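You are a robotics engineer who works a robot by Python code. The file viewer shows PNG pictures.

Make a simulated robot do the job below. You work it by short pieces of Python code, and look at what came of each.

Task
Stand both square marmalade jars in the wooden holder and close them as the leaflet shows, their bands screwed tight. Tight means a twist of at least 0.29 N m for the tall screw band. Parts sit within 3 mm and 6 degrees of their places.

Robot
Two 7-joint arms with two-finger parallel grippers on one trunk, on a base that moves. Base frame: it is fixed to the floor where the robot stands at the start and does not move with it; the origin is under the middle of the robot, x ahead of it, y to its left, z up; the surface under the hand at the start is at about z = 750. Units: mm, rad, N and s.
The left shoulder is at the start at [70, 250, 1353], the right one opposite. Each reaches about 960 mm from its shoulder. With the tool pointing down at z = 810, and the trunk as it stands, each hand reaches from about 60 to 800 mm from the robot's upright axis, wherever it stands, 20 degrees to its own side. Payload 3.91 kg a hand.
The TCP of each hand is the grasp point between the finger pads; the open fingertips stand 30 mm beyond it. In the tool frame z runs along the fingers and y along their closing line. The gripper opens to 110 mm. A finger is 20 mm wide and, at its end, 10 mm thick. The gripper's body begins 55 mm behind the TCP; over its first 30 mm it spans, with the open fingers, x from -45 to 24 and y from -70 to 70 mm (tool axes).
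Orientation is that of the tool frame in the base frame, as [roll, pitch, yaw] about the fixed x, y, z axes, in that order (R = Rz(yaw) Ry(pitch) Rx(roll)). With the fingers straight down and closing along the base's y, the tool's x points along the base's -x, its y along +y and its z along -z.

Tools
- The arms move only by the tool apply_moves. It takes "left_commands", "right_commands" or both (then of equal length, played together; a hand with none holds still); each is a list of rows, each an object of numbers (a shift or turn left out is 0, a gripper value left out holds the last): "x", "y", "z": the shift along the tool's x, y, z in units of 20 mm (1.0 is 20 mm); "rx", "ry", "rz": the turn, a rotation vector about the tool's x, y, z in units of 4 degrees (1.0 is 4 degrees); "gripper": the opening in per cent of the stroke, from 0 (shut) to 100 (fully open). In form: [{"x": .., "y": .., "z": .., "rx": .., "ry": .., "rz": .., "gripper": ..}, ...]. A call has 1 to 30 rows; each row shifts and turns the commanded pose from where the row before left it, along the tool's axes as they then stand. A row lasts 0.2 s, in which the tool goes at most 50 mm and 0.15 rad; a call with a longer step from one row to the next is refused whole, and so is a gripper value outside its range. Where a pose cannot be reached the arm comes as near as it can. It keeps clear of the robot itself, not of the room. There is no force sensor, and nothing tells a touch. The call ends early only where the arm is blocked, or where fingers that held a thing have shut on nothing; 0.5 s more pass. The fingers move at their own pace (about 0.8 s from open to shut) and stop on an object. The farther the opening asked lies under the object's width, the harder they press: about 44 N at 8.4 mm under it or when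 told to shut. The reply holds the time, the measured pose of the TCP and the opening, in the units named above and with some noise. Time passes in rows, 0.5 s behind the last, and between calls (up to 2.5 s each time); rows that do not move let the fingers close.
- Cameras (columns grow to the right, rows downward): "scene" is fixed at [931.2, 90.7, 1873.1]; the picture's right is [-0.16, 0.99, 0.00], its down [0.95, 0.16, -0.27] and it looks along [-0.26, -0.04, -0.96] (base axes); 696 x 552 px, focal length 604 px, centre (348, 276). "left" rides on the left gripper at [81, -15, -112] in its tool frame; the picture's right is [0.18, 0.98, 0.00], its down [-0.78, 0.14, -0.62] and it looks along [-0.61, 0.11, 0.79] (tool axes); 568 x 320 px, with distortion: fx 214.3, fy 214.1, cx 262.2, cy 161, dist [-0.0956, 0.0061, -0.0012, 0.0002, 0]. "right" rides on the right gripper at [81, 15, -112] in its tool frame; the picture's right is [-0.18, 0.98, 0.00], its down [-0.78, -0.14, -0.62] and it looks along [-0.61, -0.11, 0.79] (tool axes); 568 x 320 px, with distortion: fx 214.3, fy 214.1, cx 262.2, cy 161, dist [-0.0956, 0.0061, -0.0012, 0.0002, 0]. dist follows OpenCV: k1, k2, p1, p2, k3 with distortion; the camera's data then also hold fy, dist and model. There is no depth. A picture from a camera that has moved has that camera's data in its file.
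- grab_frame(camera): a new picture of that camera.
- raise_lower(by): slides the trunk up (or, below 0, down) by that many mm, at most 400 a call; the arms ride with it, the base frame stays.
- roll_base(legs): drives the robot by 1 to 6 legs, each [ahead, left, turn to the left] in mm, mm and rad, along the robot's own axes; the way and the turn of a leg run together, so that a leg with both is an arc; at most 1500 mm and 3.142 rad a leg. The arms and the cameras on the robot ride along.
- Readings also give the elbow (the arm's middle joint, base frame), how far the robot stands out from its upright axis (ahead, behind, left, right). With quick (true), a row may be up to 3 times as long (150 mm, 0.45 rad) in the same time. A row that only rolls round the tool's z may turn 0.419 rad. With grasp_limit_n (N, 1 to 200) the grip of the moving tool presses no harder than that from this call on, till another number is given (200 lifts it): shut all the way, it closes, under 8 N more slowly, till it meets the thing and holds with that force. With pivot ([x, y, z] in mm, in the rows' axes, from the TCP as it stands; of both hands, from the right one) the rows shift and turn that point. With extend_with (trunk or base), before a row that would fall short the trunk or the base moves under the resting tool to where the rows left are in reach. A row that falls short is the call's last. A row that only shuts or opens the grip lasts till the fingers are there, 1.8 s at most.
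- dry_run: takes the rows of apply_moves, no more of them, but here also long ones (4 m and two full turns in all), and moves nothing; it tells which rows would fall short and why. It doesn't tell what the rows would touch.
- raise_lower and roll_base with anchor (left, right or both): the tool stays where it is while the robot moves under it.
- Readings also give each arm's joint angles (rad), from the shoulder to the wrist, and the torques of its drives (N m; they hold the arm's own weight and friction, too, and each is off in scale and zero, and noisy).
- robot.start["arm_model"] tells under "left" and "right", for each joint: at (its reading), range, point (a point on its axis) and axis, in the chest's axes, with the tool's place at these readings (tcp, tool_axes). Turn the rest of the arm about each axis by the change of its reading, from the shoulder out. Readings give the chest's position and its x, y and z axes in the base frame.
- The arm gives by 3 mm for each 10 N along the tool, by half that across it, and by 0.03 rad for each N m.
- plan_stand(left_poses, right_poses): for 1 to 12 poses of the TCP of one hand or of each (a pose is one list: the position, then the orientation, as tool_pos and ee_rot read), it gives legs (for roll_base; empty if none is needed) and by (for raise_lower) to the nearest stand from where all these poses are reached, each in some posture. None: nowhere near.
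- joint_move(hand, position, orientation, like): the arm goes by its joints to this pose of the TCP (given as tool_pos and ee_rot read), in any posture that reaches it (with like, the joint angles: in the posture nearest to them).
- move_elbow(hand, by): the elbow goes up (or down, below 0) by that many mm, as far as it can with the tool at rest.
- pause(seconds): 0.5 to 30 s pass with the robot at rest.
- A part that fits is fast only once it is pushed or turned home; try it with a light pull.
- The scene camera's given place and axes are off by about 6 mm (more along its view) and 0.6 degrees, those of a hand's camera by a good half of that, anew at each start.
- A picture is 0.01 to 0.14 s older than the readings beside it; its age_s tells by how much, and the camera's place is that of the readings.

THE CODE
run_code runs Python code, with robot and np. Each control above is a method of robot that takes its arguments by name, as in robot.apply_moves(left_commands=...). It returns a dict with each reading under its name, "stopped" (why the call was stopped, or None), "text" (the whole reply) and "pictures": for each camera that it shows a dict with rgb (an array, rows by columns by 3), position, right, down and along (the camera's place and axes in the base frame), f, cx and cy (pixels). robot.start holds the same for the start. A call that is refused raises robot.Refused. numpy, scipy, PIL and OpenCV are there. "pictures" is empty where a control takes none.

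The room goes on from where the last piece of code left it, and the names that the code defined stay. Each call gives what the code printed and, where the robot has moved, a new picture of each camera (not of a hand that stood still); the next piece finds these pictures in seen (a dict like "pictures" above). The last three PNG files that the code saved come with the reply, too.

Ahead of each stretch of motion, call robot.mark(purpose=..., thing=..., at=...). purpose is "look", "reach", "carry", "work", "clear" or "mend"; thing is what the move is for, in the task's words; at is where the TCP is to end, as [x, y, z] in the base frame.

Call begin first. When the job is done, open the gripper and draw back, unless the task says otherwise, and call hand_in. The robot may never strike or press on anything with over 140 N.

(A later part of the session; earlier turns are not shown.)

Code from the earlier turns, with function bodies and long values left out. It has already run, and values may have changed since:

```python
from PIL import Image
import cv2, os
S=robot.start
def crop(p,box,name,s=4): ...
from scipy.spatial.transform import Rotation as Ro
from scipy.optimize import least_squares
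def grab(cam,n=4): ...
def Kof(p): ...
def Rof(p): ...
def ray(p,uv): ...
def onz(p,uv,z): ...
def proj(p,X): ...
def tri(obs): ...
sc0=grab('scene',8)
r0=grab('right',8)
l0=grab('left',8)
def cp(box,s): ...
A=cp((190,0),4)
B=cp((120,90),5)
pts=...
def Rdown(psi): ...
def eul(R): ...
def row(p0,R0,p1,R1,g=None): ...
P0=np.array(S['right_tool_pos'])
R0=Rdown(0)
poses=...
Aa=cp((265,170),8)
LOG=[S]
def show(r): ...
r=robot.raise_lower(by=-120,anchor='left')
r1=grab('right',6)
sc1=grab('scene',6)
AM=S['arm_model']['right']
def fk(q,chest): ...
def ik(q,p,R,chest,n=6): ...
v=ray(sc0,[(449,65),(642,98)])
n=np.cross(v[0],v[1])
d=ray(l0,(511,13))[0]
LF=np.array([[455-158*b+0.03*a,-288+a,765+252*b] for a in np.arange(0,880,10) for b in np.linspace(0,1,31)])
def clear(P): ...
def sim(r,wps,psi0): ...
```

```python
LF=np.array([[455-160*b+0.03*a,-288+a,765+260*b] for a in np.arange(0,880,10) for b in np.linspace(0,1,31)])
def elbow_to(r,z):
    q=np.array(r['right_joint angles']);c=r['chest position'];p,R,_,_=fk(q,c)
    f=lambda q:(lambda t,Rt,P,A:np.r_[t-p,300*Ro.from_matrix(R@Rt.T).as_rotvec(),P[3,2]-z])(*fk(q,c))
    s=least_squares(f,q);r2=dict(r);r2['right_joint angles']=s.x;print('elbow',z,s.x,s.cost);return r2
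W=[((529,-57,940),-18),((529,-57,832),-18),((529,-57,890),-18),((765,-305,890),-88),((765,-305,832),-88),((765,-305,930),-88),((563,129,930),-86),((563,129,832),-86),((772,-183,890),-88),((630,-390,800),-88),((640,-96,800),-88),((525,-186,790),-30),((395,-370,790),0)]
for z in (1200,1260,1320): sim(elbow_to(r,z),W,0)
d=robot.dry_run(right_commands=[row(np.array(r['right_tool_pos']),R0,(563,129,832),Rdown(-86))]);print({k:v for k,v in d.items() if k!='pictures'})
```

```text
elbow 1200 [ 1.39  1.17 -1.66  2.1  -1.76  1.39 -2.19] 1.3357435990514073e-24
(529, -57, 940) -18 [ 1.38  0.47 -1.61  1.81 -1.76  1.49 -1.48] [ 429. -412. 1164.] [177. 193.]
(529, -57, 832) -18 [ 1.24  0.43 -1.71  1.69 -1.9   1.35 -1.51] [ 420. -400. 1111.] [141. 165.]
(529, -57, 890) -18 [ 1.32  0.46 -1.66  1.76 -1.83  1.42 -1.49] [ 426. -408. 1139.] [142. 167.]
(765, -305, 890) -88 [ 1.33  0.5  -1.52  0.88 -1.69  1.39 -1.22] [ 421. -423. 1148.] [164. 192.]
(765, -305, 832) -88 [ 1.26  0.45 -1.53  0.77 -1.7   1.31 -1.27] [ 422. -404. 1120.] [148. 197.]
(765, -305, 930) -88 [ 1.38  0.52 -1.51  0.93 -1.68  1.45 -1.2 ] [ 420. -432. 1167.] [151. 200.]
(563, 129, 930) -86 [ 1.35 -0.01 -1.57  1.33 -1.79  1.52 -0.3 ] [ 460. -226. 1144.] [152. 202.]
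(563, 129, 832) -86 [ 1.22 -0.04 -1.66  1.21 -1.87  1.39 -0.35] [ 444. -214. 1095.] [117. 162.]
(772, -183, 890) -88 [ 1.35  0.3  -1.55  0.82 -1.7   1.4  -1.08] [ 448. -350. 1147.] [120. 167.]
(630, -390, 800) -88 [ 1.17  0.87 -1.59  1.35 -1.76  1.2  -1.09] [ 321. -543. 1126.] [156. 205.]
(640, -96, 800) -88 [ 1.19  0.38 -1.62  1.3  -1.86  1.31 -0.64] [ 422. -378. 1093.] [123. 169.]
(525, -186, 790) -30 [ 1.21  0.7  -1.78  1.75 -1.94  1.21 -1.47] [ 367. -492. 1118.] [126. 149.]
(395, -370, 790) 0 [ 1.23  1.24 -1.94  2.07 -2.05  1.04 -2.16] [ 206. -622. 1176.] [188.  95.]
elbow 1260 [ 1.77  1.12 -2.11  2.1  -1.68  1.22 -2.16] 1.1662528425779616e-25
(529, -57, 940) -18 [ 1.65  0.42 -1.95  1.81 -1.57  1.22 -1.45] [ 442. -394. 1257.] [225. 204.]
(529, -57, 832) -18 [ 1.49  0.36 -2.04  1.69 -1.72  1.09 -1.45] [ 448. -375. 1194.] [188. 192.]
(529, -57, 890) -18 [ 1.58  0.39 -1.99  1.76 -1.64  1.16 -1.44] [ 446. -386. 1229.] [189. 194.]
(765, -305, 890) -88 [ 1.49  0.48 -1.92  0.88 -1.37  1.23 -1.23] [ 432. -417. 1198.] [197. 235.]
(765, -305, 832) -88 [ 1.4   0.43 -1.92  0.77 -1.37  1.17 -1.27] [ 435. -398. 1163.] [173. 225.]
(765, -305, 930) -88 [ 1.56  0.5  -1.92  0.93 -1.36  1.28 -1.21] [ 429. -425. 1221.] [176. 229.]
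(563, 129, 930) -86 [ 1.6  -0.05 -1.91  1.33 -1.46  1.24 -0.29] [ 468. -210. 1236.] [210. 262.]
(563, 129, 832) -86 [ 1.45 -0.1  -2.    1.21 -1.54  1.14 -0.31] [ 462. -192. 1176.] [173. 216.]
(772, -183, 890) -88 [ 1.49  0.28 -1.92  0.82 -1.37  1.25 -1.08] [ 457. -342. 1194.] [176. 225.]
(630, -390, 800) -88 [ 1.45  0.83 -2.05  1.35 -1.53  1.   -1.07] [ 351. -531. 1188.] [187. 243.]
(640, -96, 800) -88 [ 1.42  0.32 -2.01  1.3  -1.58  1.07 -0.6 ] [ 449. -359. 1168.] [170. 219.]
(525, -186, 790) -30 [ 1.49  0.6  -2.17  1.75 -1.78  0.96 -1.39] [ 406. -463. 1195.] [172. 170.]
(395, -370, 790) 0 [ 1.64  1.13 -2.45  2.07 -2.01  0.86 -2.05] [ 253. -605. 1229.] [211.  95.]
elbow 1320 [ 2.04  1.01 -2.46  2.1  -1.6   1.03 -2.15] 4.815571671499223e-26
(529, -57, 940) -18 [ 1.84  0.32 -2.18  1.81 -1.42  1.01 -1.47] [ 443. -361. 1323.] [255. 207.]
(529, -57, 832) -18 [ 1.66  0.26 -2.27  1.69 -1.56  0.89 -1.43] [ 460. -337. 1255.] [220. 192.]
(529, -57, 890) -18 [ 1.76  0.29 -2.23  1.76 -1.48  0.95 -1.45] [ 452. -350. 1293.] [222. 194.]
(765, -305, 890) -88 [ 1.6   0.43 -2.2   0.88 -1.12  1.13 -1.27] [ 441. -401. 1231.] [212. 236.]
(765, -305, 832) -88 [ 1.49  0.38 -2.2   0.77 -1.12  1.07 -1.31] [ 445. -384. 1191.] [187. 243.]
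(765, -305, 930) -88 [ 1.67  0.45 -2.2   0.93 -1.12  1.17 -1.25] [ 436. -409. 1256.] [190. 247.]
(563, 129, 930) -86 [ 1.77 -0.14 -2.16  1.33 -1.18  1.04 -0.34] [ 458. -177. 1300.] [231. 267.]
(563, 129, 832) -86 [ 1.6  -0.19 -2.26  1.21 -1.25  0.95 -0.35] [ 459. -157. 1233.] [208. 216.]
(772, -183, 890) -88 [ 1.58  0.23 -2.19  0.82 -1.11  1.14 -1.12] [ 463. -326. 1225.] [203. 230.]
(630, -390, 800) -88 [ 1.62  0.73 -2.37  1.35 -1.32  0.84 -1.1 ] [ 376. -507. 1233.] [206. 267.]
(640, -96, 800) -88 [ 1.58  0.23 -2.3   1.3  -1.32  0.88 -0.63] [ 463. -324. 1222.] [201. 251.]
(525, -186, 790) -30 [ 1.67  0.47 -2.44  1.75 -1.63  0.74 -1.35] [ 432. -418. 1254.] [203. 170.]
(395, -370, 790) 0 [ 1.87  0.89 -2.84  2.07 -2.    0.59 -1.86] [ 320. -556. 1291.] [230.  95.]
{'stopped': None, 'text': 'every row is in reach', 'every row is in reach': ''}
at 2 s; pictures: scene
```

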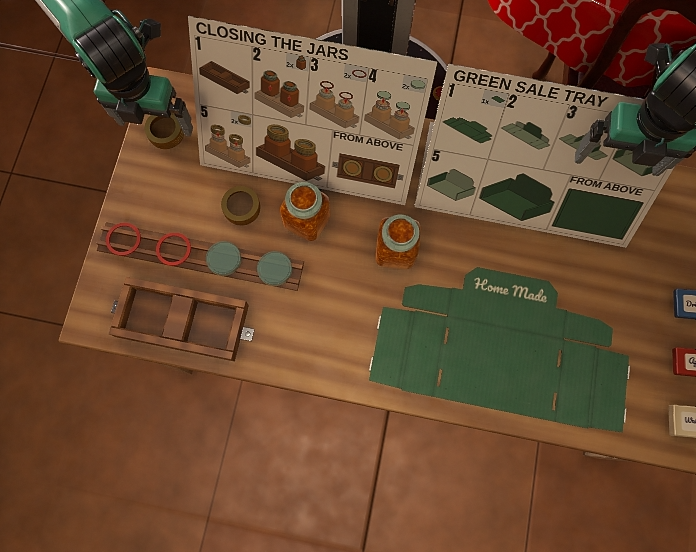

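```python
from scipy.ndimage import gaussian_filter1d
ST={'p':np.array(r['right_tool_pos'],float),'psi':0.0,'r':r}
def plan(wps,v=42,w=8.0,rnd=12,grip=None,ramp=2.0):
    """wps: list of (pos,psi); corners rounded; grip: None or {fraction:opening mm}"""
    k=v/w
    X=np.array([np.r_[ST['p'],ST['psi']*k]]+[np.r_[p,a*k] for p,a in wps],float)
    nrm=lambda D:np.maximum(np.linalg.norm(D[:,:3],axis=1),abs(D[:,3]))
    s=np.r_[0,np.cumsum(nrm(np.diff(X,axis=0)))]
    n=max(int(s[-1]*2),4);u=np.linspace(0,s[-1],n);Y=np.array([np.interp(u,s,X[:,i]) for i in range(4)]).T
    if len(wps)>1 and rnd>0:
        m=min(n-1,int(8*rnd));Z=np.r_[2*Y[0]-Y[m:0:-1],Y,2*Y[-1]-Y[-2:-m-2:-1]]
        Y=gaussian_filter1d(Z,rnd*2,axis=0,mode='nearest')[m:m+n];Y[0]=X[0];Y[-1]=X[-1]
    s=np.r_[0,np.cumsum(nrm(np.diff(Y,axis=0)))]
    N=1
    while True:
        i=np.arange(N)+.5;pr=np.minimum(1,np.minimum(i+.25,N-i+.25)/ramp)
        if pr.sum()*v>=s[-1]:break
        N+=1
    u=np.cumsum(pr)/pr.sum()*s[-1];Q=np.array([np.interp(u,s,Y[:,i]) for i in range(4)]).T;Q[:,3]/=k
    rows=[];p,a=ST['p'],ST['psi']
    for j,qq in enumerate(Q):
        rows.append(row(p,Rdown(a),qq[:3],Rdown(qq[3])));p,a=qq[:3],qq[3]
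    for fr,g in (grip or {}).items(): rows[min(N-1,int(fr*N))]['gripper']=float(g/1.1)
    return rows,Q
def go(wps,tail=(),limit=None,**kw):
    rows,Q=plan(wps,**kw);rows+=list(tail)
    ex={} if limit is None else {'grasp_limit_n':limit}
    r=robot.apply_moves(right_commands=rows,**ex)
    ST.update(p=Q[-1,:3].copy(),psi=float(Q[-1,3]),r=r);LOG.append(r);print(len(rows),'rows; cmd',ST['p'],round(ST['psi'],2));show(r)
    if r['stopped'] or 'short' in r['text']: print(r['text'])
    return r
robot.mark(purpose='reach',thing='first marmalade jar',at=[529,-57,940])
r=robot.move_elbow(hand='right',by=165);show(r);LOG.append(r)
r=go([((505,-190,940),-9)])
r2=grab('right',6); sc2=grab('scene',6)
print(clear(fk(r['right_joint angles'],r['chest position'])[2]))
```

```text
t 4.4 stop None pos [470.8, -327.0, 938.0] rot [-3.14, -0.002, -3.141] w 109.8
 q [1.611, 1.154, -1.918, 2.103, -1.721, 1.295, -2.175] tau [15.97, -1.6, 9.18, -0.43, 0.03, -0.06, 0.0] elbow [249.5, -607.5, 1232.5] chest [3.4, 1.4, 1232.0]
5 rows; cmd [ 505. -190.  940.] -9.0
t 6.3 stop None pos [505.4, -189.4, 939.5] rot [-3.138, 0.003, 2.984] w 109.8
 q [1.578, 0.787, -1.864, 2.012, -1.7, 1.309, -1.744] tau [22.01, -0.39, 9.93, 0.55, 0.03, 0.06, -0.05] elbow [366.2, -520.0, 1228.0] chest [3.1, 1.0, 1232.5]
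[241. 213.]
at 6 s; pictures: scene, right
```

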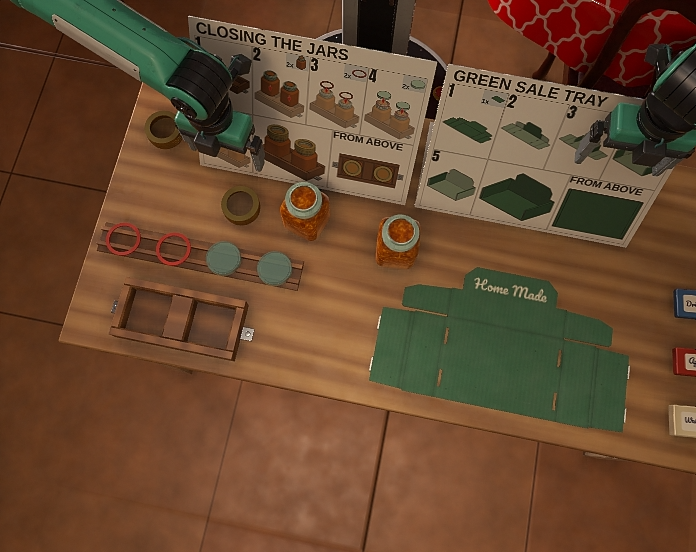

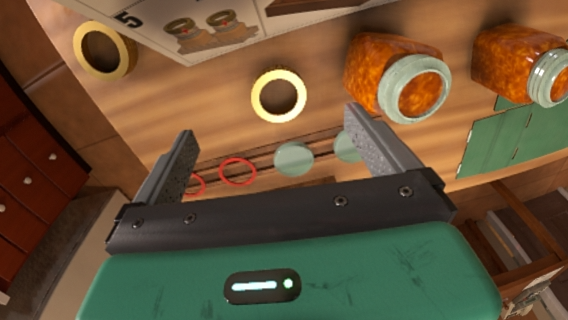

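```python
from scipy.ndimage import map_coordinates, gaussian_filter
V={'s':sc0,'r0':r0,'r1':r1,'r2':r2,'l0':l0}
CAL={'s':np.zeros(6),'r':np.zeros(6),'l':np.zeros(6)};VN={}
def adj(p,d):
    R=Rof(p);q=dict(p);q['position']=p['position']+R.T@d[:3];M=Ro.from_rotvec(d[3:]/1000).as_matrix()@R
    q['right'],q['down'],q['along']=M;return q
def cam(n,cal=None,vn=None):
    cal=cal or CAL;vn=VN if vn is None else vn
    return adj(V[n],cal[n[0]]+vn.get(n,0))
def circ(c,th): return np.c_[c[0]+c[3]*np.cos(th),c[1]+c[3]*np.sin(th),np.full(len(th),c[2])]
TH=np.linspace(0,2*np.pi,72,endpoint=False)
def overlay(p,curves,box,name,s=4,pts=None,gain=1):
    im=Image.fromarray(np.clip(p['rgb']*float(gain),0,255).astype(np.uint8)).crop(box);im=np.array(im.resize((im.width*s,im.height*s),Image.BICUBIC))
    for X in curves:
        X=np.array(X,float).reshape(-1,3);X=X[(X-p['position'])@p['along']>10]
        if len(X)==0: continue
        for u in (proj(p,X)+.5-box[:2])*s:
            if abs(u).max()<1e4: cv2.circle(im,(int(u[0]),int(u[1])),1,(0,255,255),-1)
    if pts is not None:
        for u in (np.array(pts)+.5-box[:2])*s: cv2.circle(im,(int(u[0]),int(u[1])),1,(255,0,255),-1)
    if name: Image.fromarray(im).save(name)
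    return im
crop(r1,(170,0,568,210),'a.png',4);crop(r2,(60,0,320,210),'b.png',5);crop(r2,(320,0,568,210),'c.png',5)
```

```text
at 6 s; pictures: a.png, b.png, c.png
```

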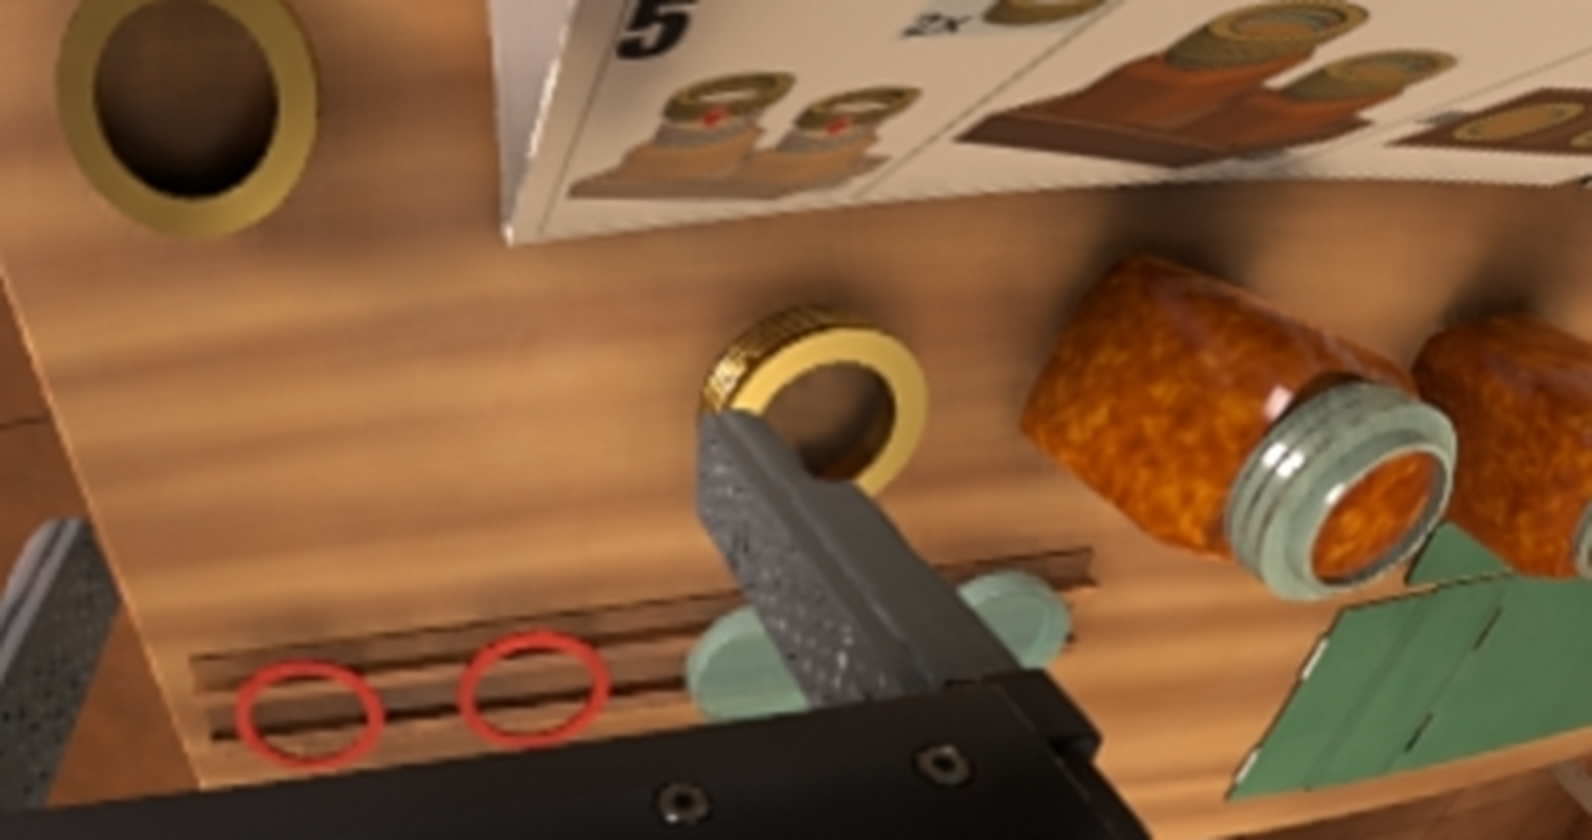

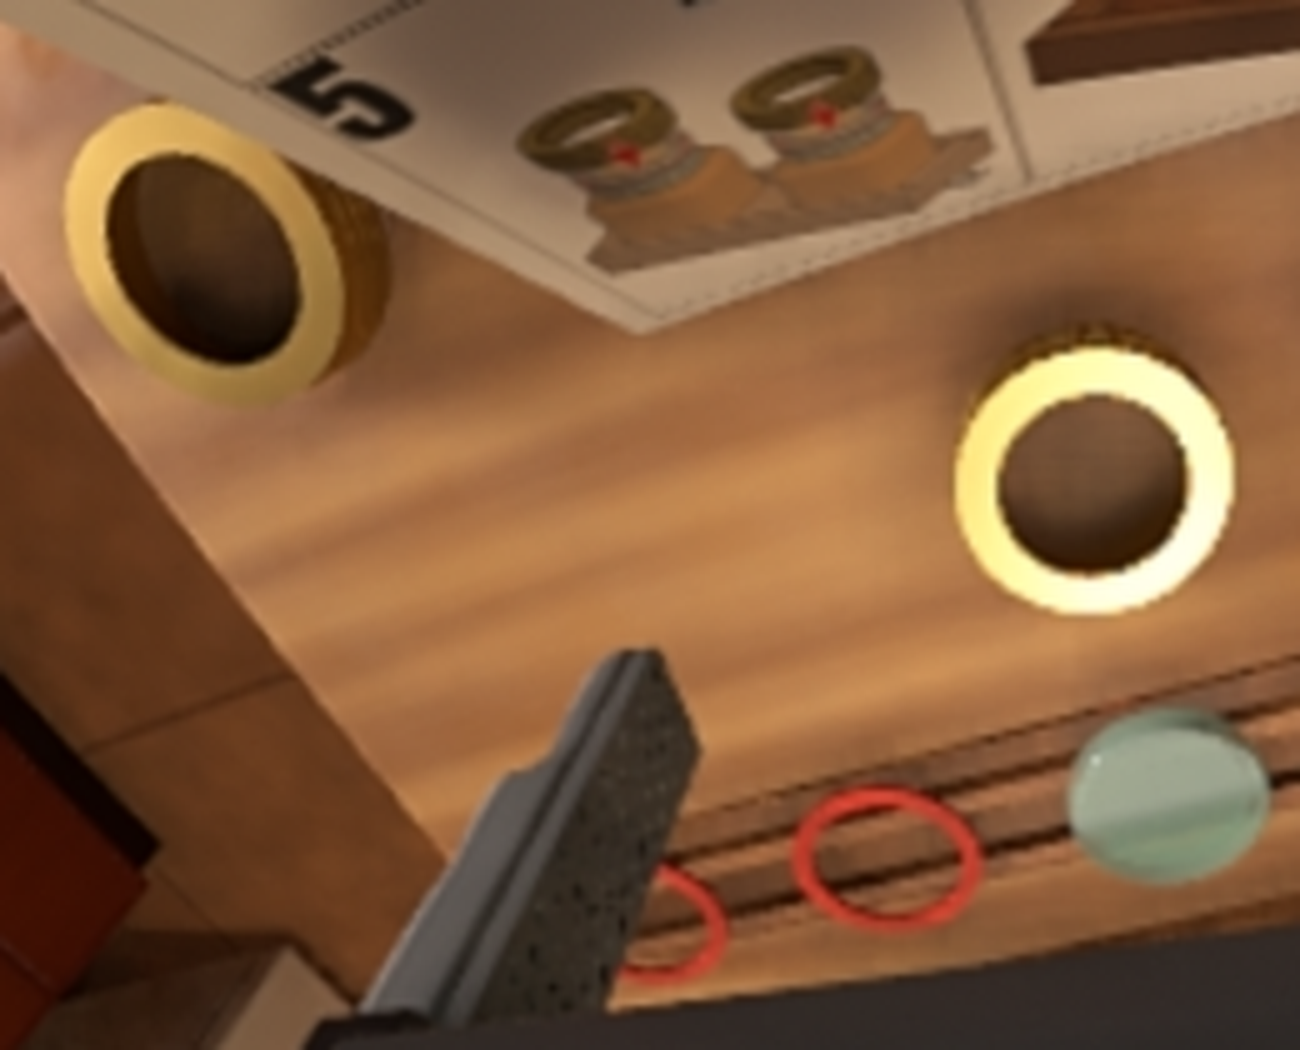

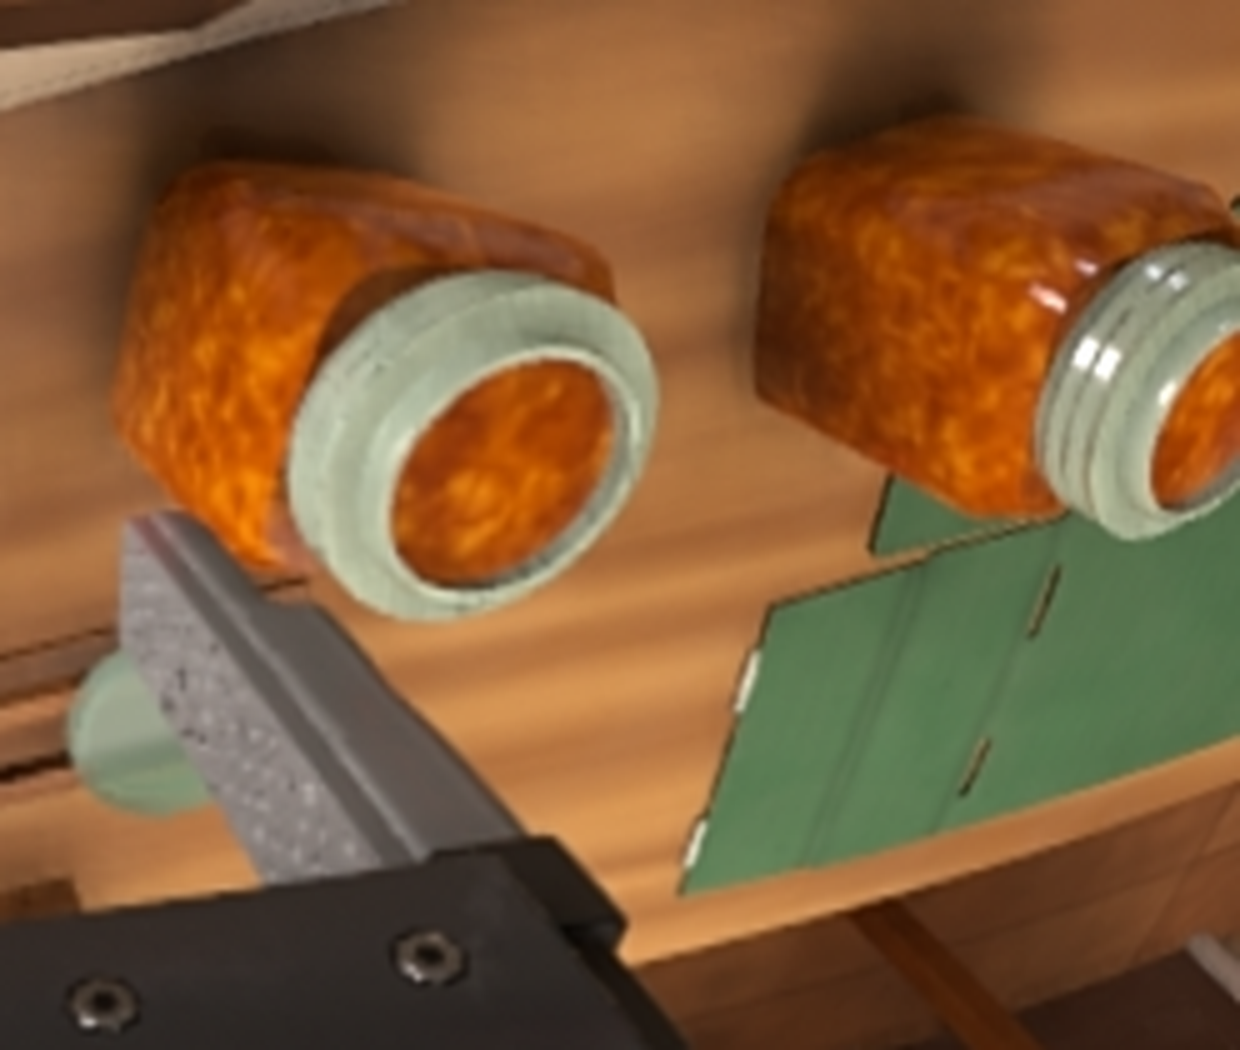

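```python
A1=cp((170,0),4);B2=cp((60,0),5);C2=cp((320,0),5)
nm={id(sc0):'s',id(r0):'r0',id(l0):'l0'}
PO={k:[(nm[id(p)],np.array(u,float)) for p,u in o] for k,o in pts.items() if k not in('leaf br',)}
for k,v,u in [('band1top','r1',A1(829,418)),('band1top','r2',B2(1093,486)),('band2top','r1',A1(187,92)),('band2top','r2',B2(206,262)),
 ('jarA top','r1',A1(1382,515)),('jarA top','r2',C2(514,479)),('ring1','r1',A1(310,715)),('ring2','r1',A1(534,690)),('ring2','r2',B2(887,860)),('lid1','r2',B2(1169,797)),
 ('leaf bl','r1',A1(511,246)),('leaf bl','r2',B2(640,335)),('card c','r1',A1(1228,800)),('card c','r2',C2(680,895)),('card c2','r1',A1(1341,608)),('card c2','r2',C2(772,607))]: PO[k].append((v,u))
PO['arrow1']=[('s',B(490,223)),('r0',A(520,77)),('r1',A1(713,118)),('r2',B2(626,154))]
PO['arrow2']=[('s',B(580,272)),('r0',A(611,84)),('r1',A1(836,126)),('r2',B2(823,116))]
PO['rack c']=[('s',B(920,858)),('r0',A(872,431)),('r1',A1(1090,548))]
PO['pic c']=[('s',B(683,322)),('r0',A(706,94)),('r1',A1(958,139)),('r2',B2(1038,86))]
PW={k:(1.2 if k in('band1top','band2top','jarA top','jarB top','lid1','lid2') else .5) for k in PO}
PT={k:tri([(V[v],u) for v,u in o])[0] for k,o in PO.items()}
CI={};EO=[];EXTRA=[]
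SG={'s':np.r_[5,5,8,9,9,9.],'r':np.r_[3,3,4,5,5,5.],'l':np.r_[3,3,4,5,5,5.]};SV=np.r_[.4,.4,.4,1.2,1.2,1.2]
def cres(p,c,uv):
    X=np.atleast_2d(onz(p,uv,c[2]));th=np.arctan2(X[:,1]-c[1],X[:,0]-c[0])
    a=proj(p,circ(c,th));t=proj(p,circ(c,th+.01))-a;t/=np.linalg.norm(t,axis=1)[:,None]
    d=uv-a;return d[:,0]*t[:,1]-d[:,1]*t[:,0]
def BA(verbose=True):
    used=set([v for o in PO.values() for v,u in o]+[e[0] for e in EO])
    for n in used: VN.setdefault(n,np.zeros(6))
    Ds=[CAL,VN,PT,CI];keys=[(i,k,len(D[k])) for i,D in enumerate(Ds) for k in D]
    def un(x):
        o=[{},{},{},{}];j=0
        for i,k,n in keys:o[i][k]=x[j:j+n];j+=n
        return o
    def f(x):
        cal,vn,pt,ci=un(x);cs={n:cam(n,cal,vn) for n in used}
        R=[cal[k]/SG[k] for k in cal]+[vn[k]/(SV if k[0]!='s' else .01) for k in vn]
        for k,o in PO.items():
            for v,u in o:R.append((proj(cs[v],pt[k])[0]-u)/PW.get(k,.5))
        for v,k,uv,sg in EO:R.append(cres(cs[v],ci[k],uv)/sg)
        for e in EXTRA:R.append(np.atleast_1d(e(cal,cs,pt,ci)))
        return np.concatenate(R)
    s=least_squares(f,np.concatenate([Ds[i][k] for i,k,n in keys]),loss='soft_l1',f_scale=2,max_nfev=25,x_scale=1.0)
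    sd=un(np.sqrt(np.diag(np.linalg.pinv(s.jac.T@s.jac))))
    for D,o,e in zip(Ds,un(s.x),sd):
        D.update(o)
        if verbose:
            for k in o: print(k,o[k],'+-',e[k].round(1))
    print('rms',np.sqrt(np.mean(s.fun**2)))
BA()
```

```text
s [ 0.43  2.58  2.    8.91 -4.79  3.65] +- [4.4 4.6 5.1 4.3 4.1 3.6]
r [-3.39 -1.36  1.11  1.91  2.67 -8.64] +- [2.7 2.5 3.3 3.8 3.3 4.2]
l [-0.15  1.8  -1.87  1.45  0.93  2.5 ] +- [2.7 2.7 3.5 4.6 3.9 4.6]
r1 [-0.12  0.19  0.08  0.4   0.24 -0.61] +- [0.4 0.4 0.4 1.1 1.  1.1]
r0 [ 0.19  0.1  -0.02  0.43 -0.58  0.  ] +- [0.4 0.4 0.4 1.1 1.  1. ]
r2 [-0.12 -0.33 -0.05 -0.75  0.48  0.21] +- [0.4 0.4 0.4 1.2 1.1 1.1]
s [ 0.  0.  0.  0. -0.  0.] +- [0. 0. 0. 0. 0. 0.]
l0 [-0.    0.03 -0.02  0.08  0.05  0.14] +- [0.4 0.4 0.4 1.2 1.2 1.2]
band1top [ 532.05 -181.21  775.11] +- [3.  2.9 4.1]
band2top [ 397.88 -369.09  773.97] +- [3.1 3.2 4.6]
jarA top [536.95 -49.66 867.37] +- [2.8 2.9 3.5]
jarB top [569.73 130.6  867.33] +- [2.9 3.1 3.6]
ring1 [ 638.33 -390.12  765.94] +- [2.9 2.9 3.6]
ring2 [ 642.54 -290.27  766.03] +- [2.8 2.8 3.4]
lid1 [ 645.99 -190.98  769.12] +- [3.2 3.  4.3]
lid2 [648.75 -91.59 770.67] +- [3.2 3.6 5.3]
leaf bl [ 459.71 -282.51  756.45] +- [2.9 2.9 3.5]
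card c [825.54 119.5  752.54] +- [3.  2.9 3.9]
card c2 [685.61 123.57 752.03] +- [2.9 2.7 3.7]
holder c [ 715.89 -357.05  784.01] +- [2.9 3.  3.8]
screwR [ 766.49 -374.75  753.23] +- [3.  3.1 4. ]
screwL [ 778.08 -118.74  753.08] +- [2.9 2.9 4.6]
holder cfl [ 831.44 -131.58  787.05] +- [2.9 2.8 4.7]
holder cnl [ 723.8  -127.92  784.85] +- [2.8 2.9 4.5]
arrow1 [ 421.51 -240.5   825.54] +- [2.9 2.9 3.2]
arrow2 [ 429.52 -205.41  813.82] +- [2.8 2.9 3.2]
rack c [622.09 -40.8  752.46] +- [2.8 2.8 3.5]
pic c [ 439.16 -165.28  802.08] +- [2.8 2.9 3.3]
rms 0.44083045565016493
at 6 s; pictures: none, as the robot has not moved
```

```python
robot.mark(purpose='reach',thing='first marmalade jar',at=[537,-50,915])
r=go([((535,-58,935),-18),((537,-50,915),-18.3)])
V['r3']=grab('right',6); sc3=grab('scene',6)
crop(V['r3'],(130,0,440,210),'a.png',5)
crop(V['r3'],(0,0,200,210),'b.png',5);crop(V['r3'],(368,0,568,210),'c.png',5)
```

```text
6 rows; cmd [537. -50. 915.] -18.3
t 8.0 stop None pos [537.2, -51.5, 913.3] rot [3.14, -0.001, 2.823] w 109.8
 q [1.517, 0.424, -1.834, 1.773, -1.682, 1.299, -1.452] tau [26.0, -1.17, 10.54, -0.65, 0.09, -0.02, -0.07] elbow [442.4, -401.5, 1202.5] chest [4.3, 1.8, 1229.8]
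at 8 s; pictures: scene, right, a.png, b.png, c.png
```

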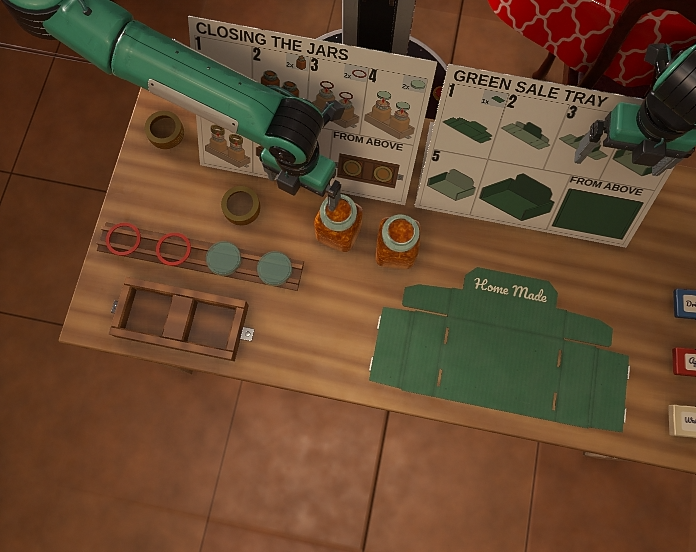

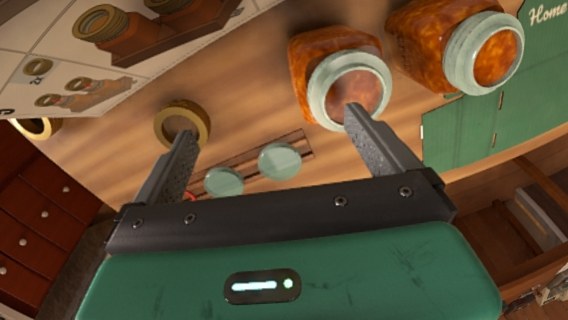

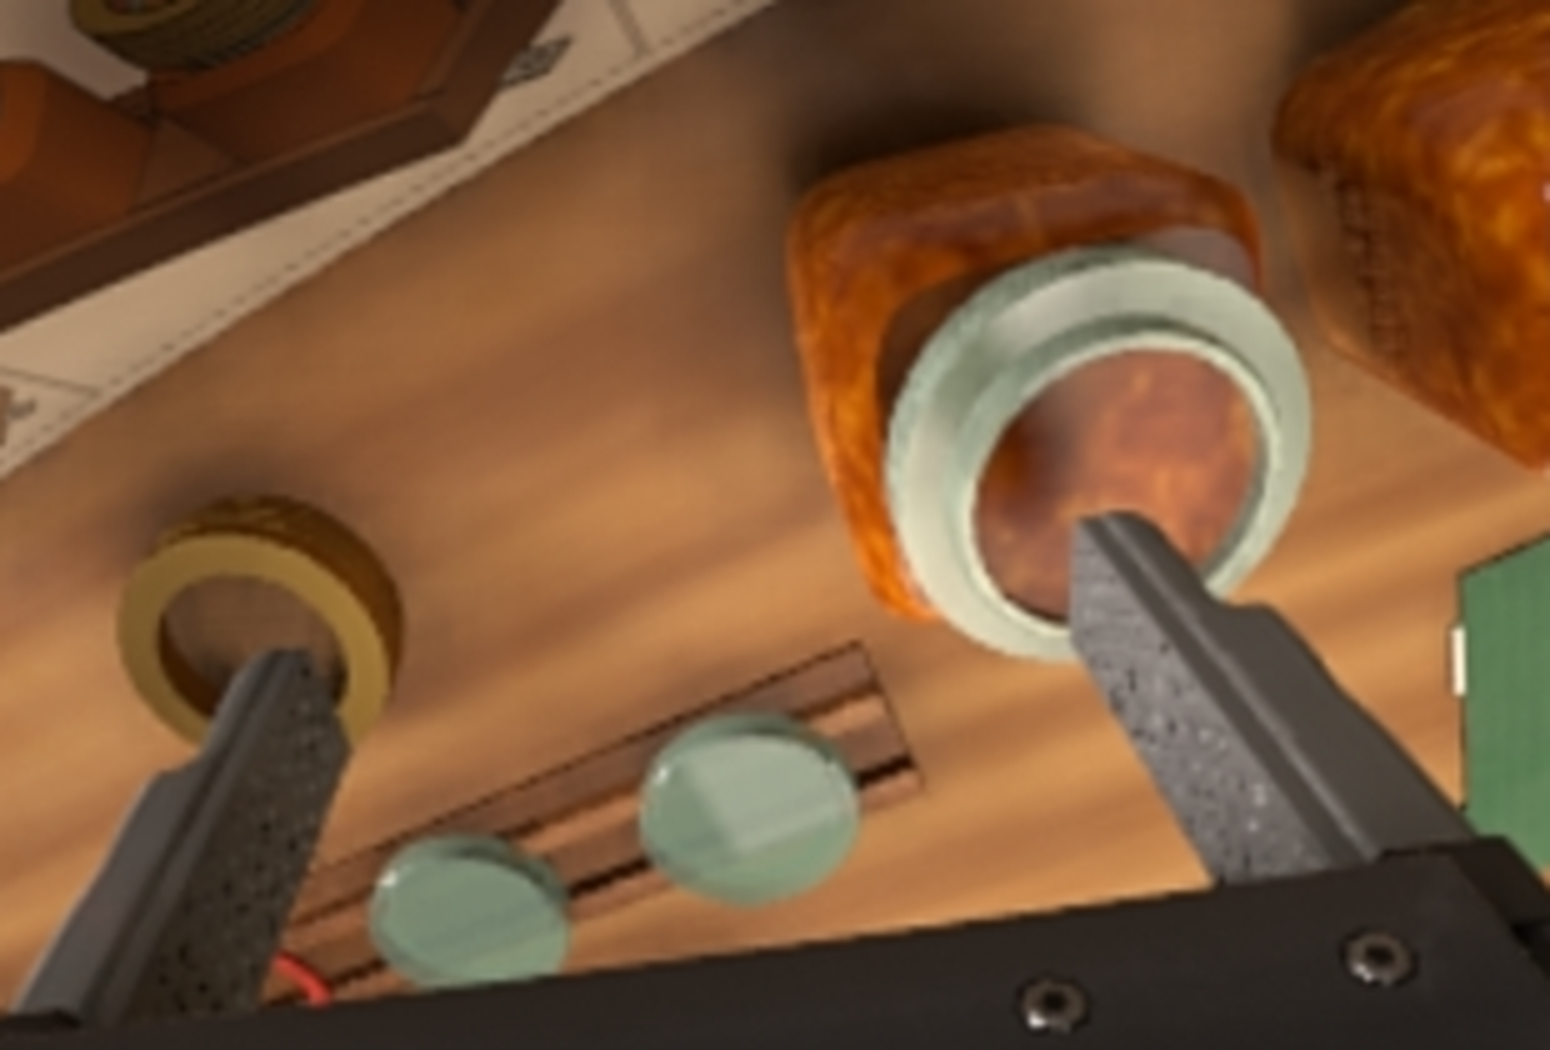

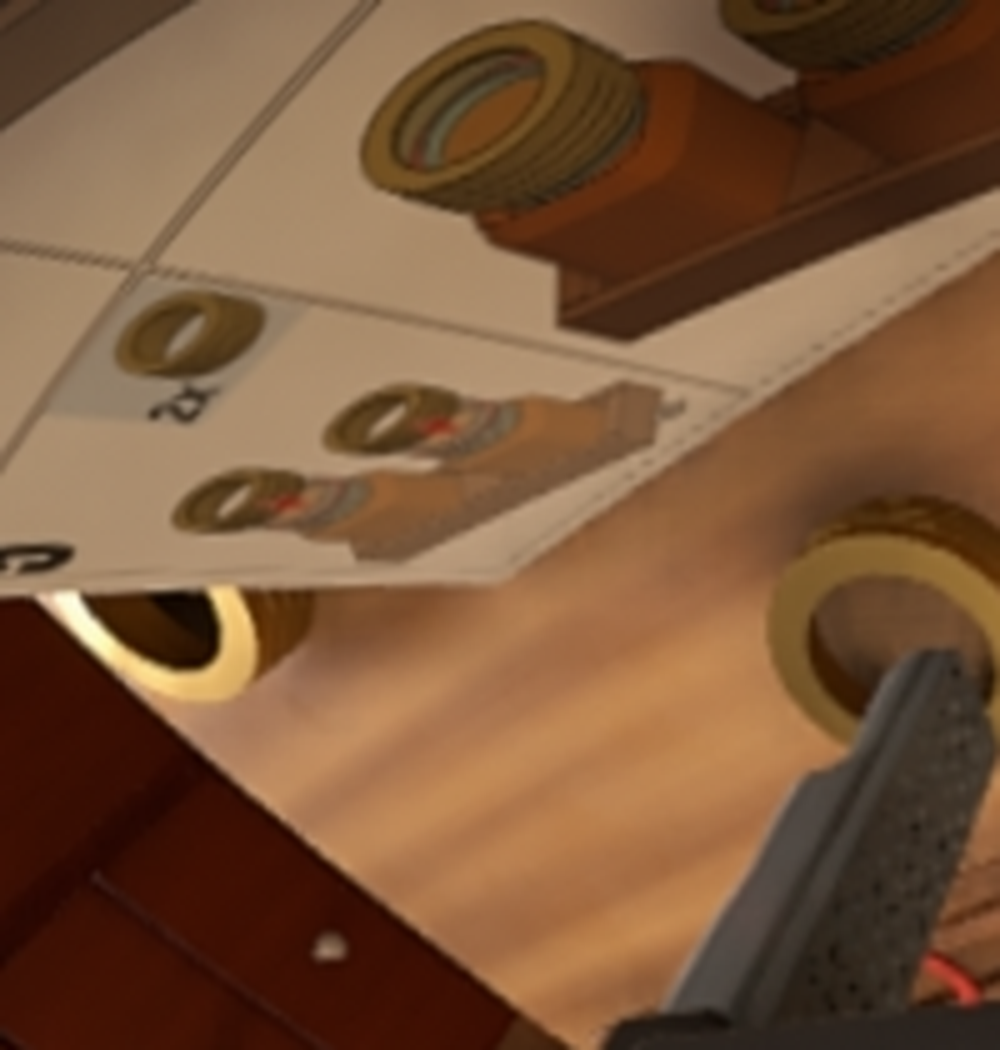

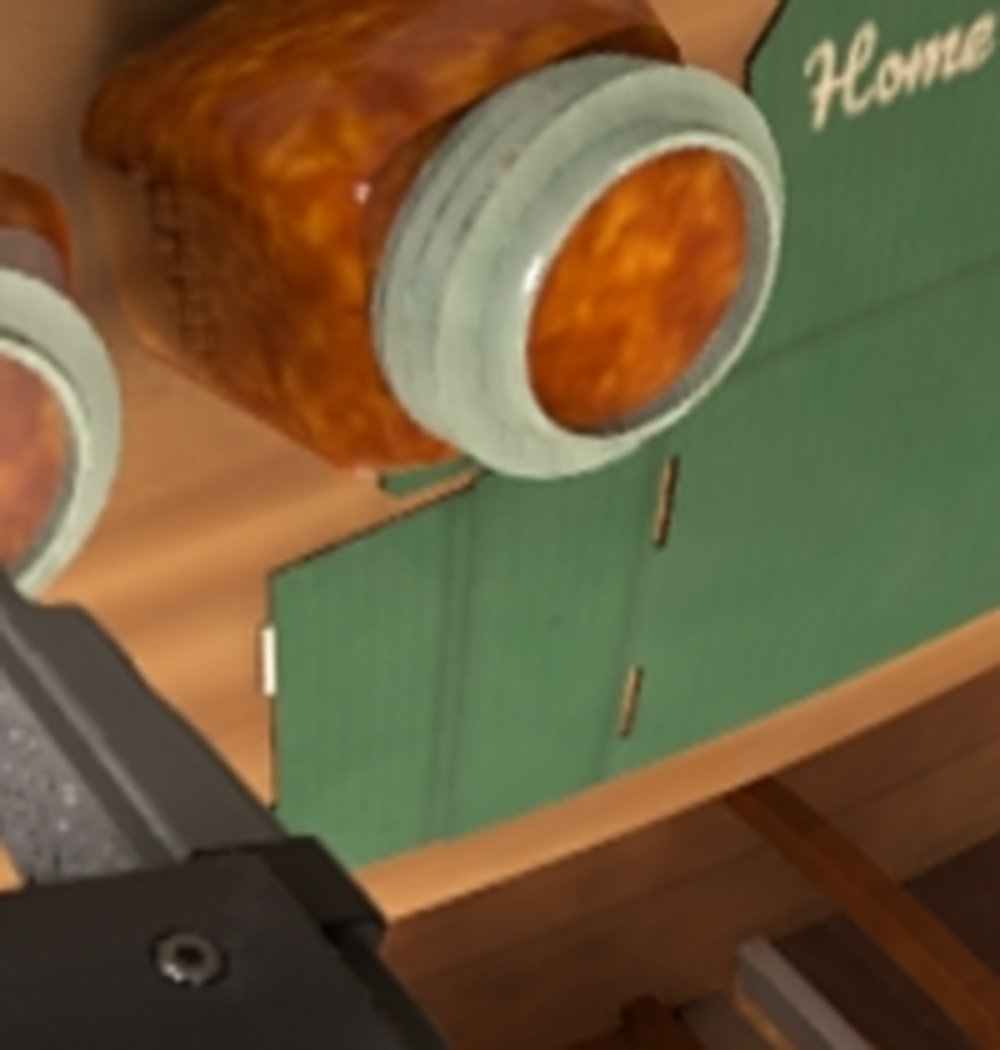

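```python
sv=dict(ST);ST.update(p=np.array([505.,-190,940]),psi=-9.)
print(plan([((535,-58,935),-18),((537,-50,915),-18.3)])[1]);ST.update(sv)
def toolT(r): return np.array(r['right_tool_pos']),Ro.from_euler('xyz',r['right_ee_rot']).as_matrix()
p,R=toolT(r)
tips=np.array([[x,y,30] for y in(-55,55,-65,65) for x in(-10,10)])@R.T+p
print(proj(cam('r3'),tips)); print(proj(cam('s'),tips))
A3=cp((130,0),5);B3=cp((0,0),5);C3=cp((368,0),5)
print(tri([(cam('r3'),A3(1120,490)),(cam('s'),(338,209.5))]))
overlay(cam('r3'),[tips],(130,0,440,210),'a.png',5)
V['s3']=sc3
overlay(cam('s3'),[tips],(260,150,440,280),'b.png',8)
s4=grab('scene',2);print(np.abs(s4['rgb'].astype(int)-sc3['rgb'])[190:260,300:370].mean())
```

```text
[[ 507.82 -177.58  939.53   -9.85]
 [ 514.41 -148.61  938.43  -11.82]
 [ 521.93 -115.5   937.18  -14.08]
 [ 529.46  -82.4   935.85  -16.34]
 [ 535.5   -56.17  926.02  -18.01]
 [ 537.    -50.    915.    -18.3 ]]
[[201.57 155.43]
 [192.36 134.81]
 [338.89 133.75]
 [339.49 109.83]
 [190.28 157.25]
 [180.4  136.99]
 [351.98 131.74]
 [353.56 107.63]]
[[271.51 184.48]
 [277.09 175.22]
 [326.5  211.78]
 [331.9  202.28]
 [266.58 182.03]
 [272.17 172.79]
 [331.56 214.29]
 [336.95 204.78]]
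(array([549.88,  17.06, 867.55]), [array([-1.8,  1.4]), array([ 0.9, -0.1])])
0.49517006802721086
at 8 s; pictures: a.png, b.png
```

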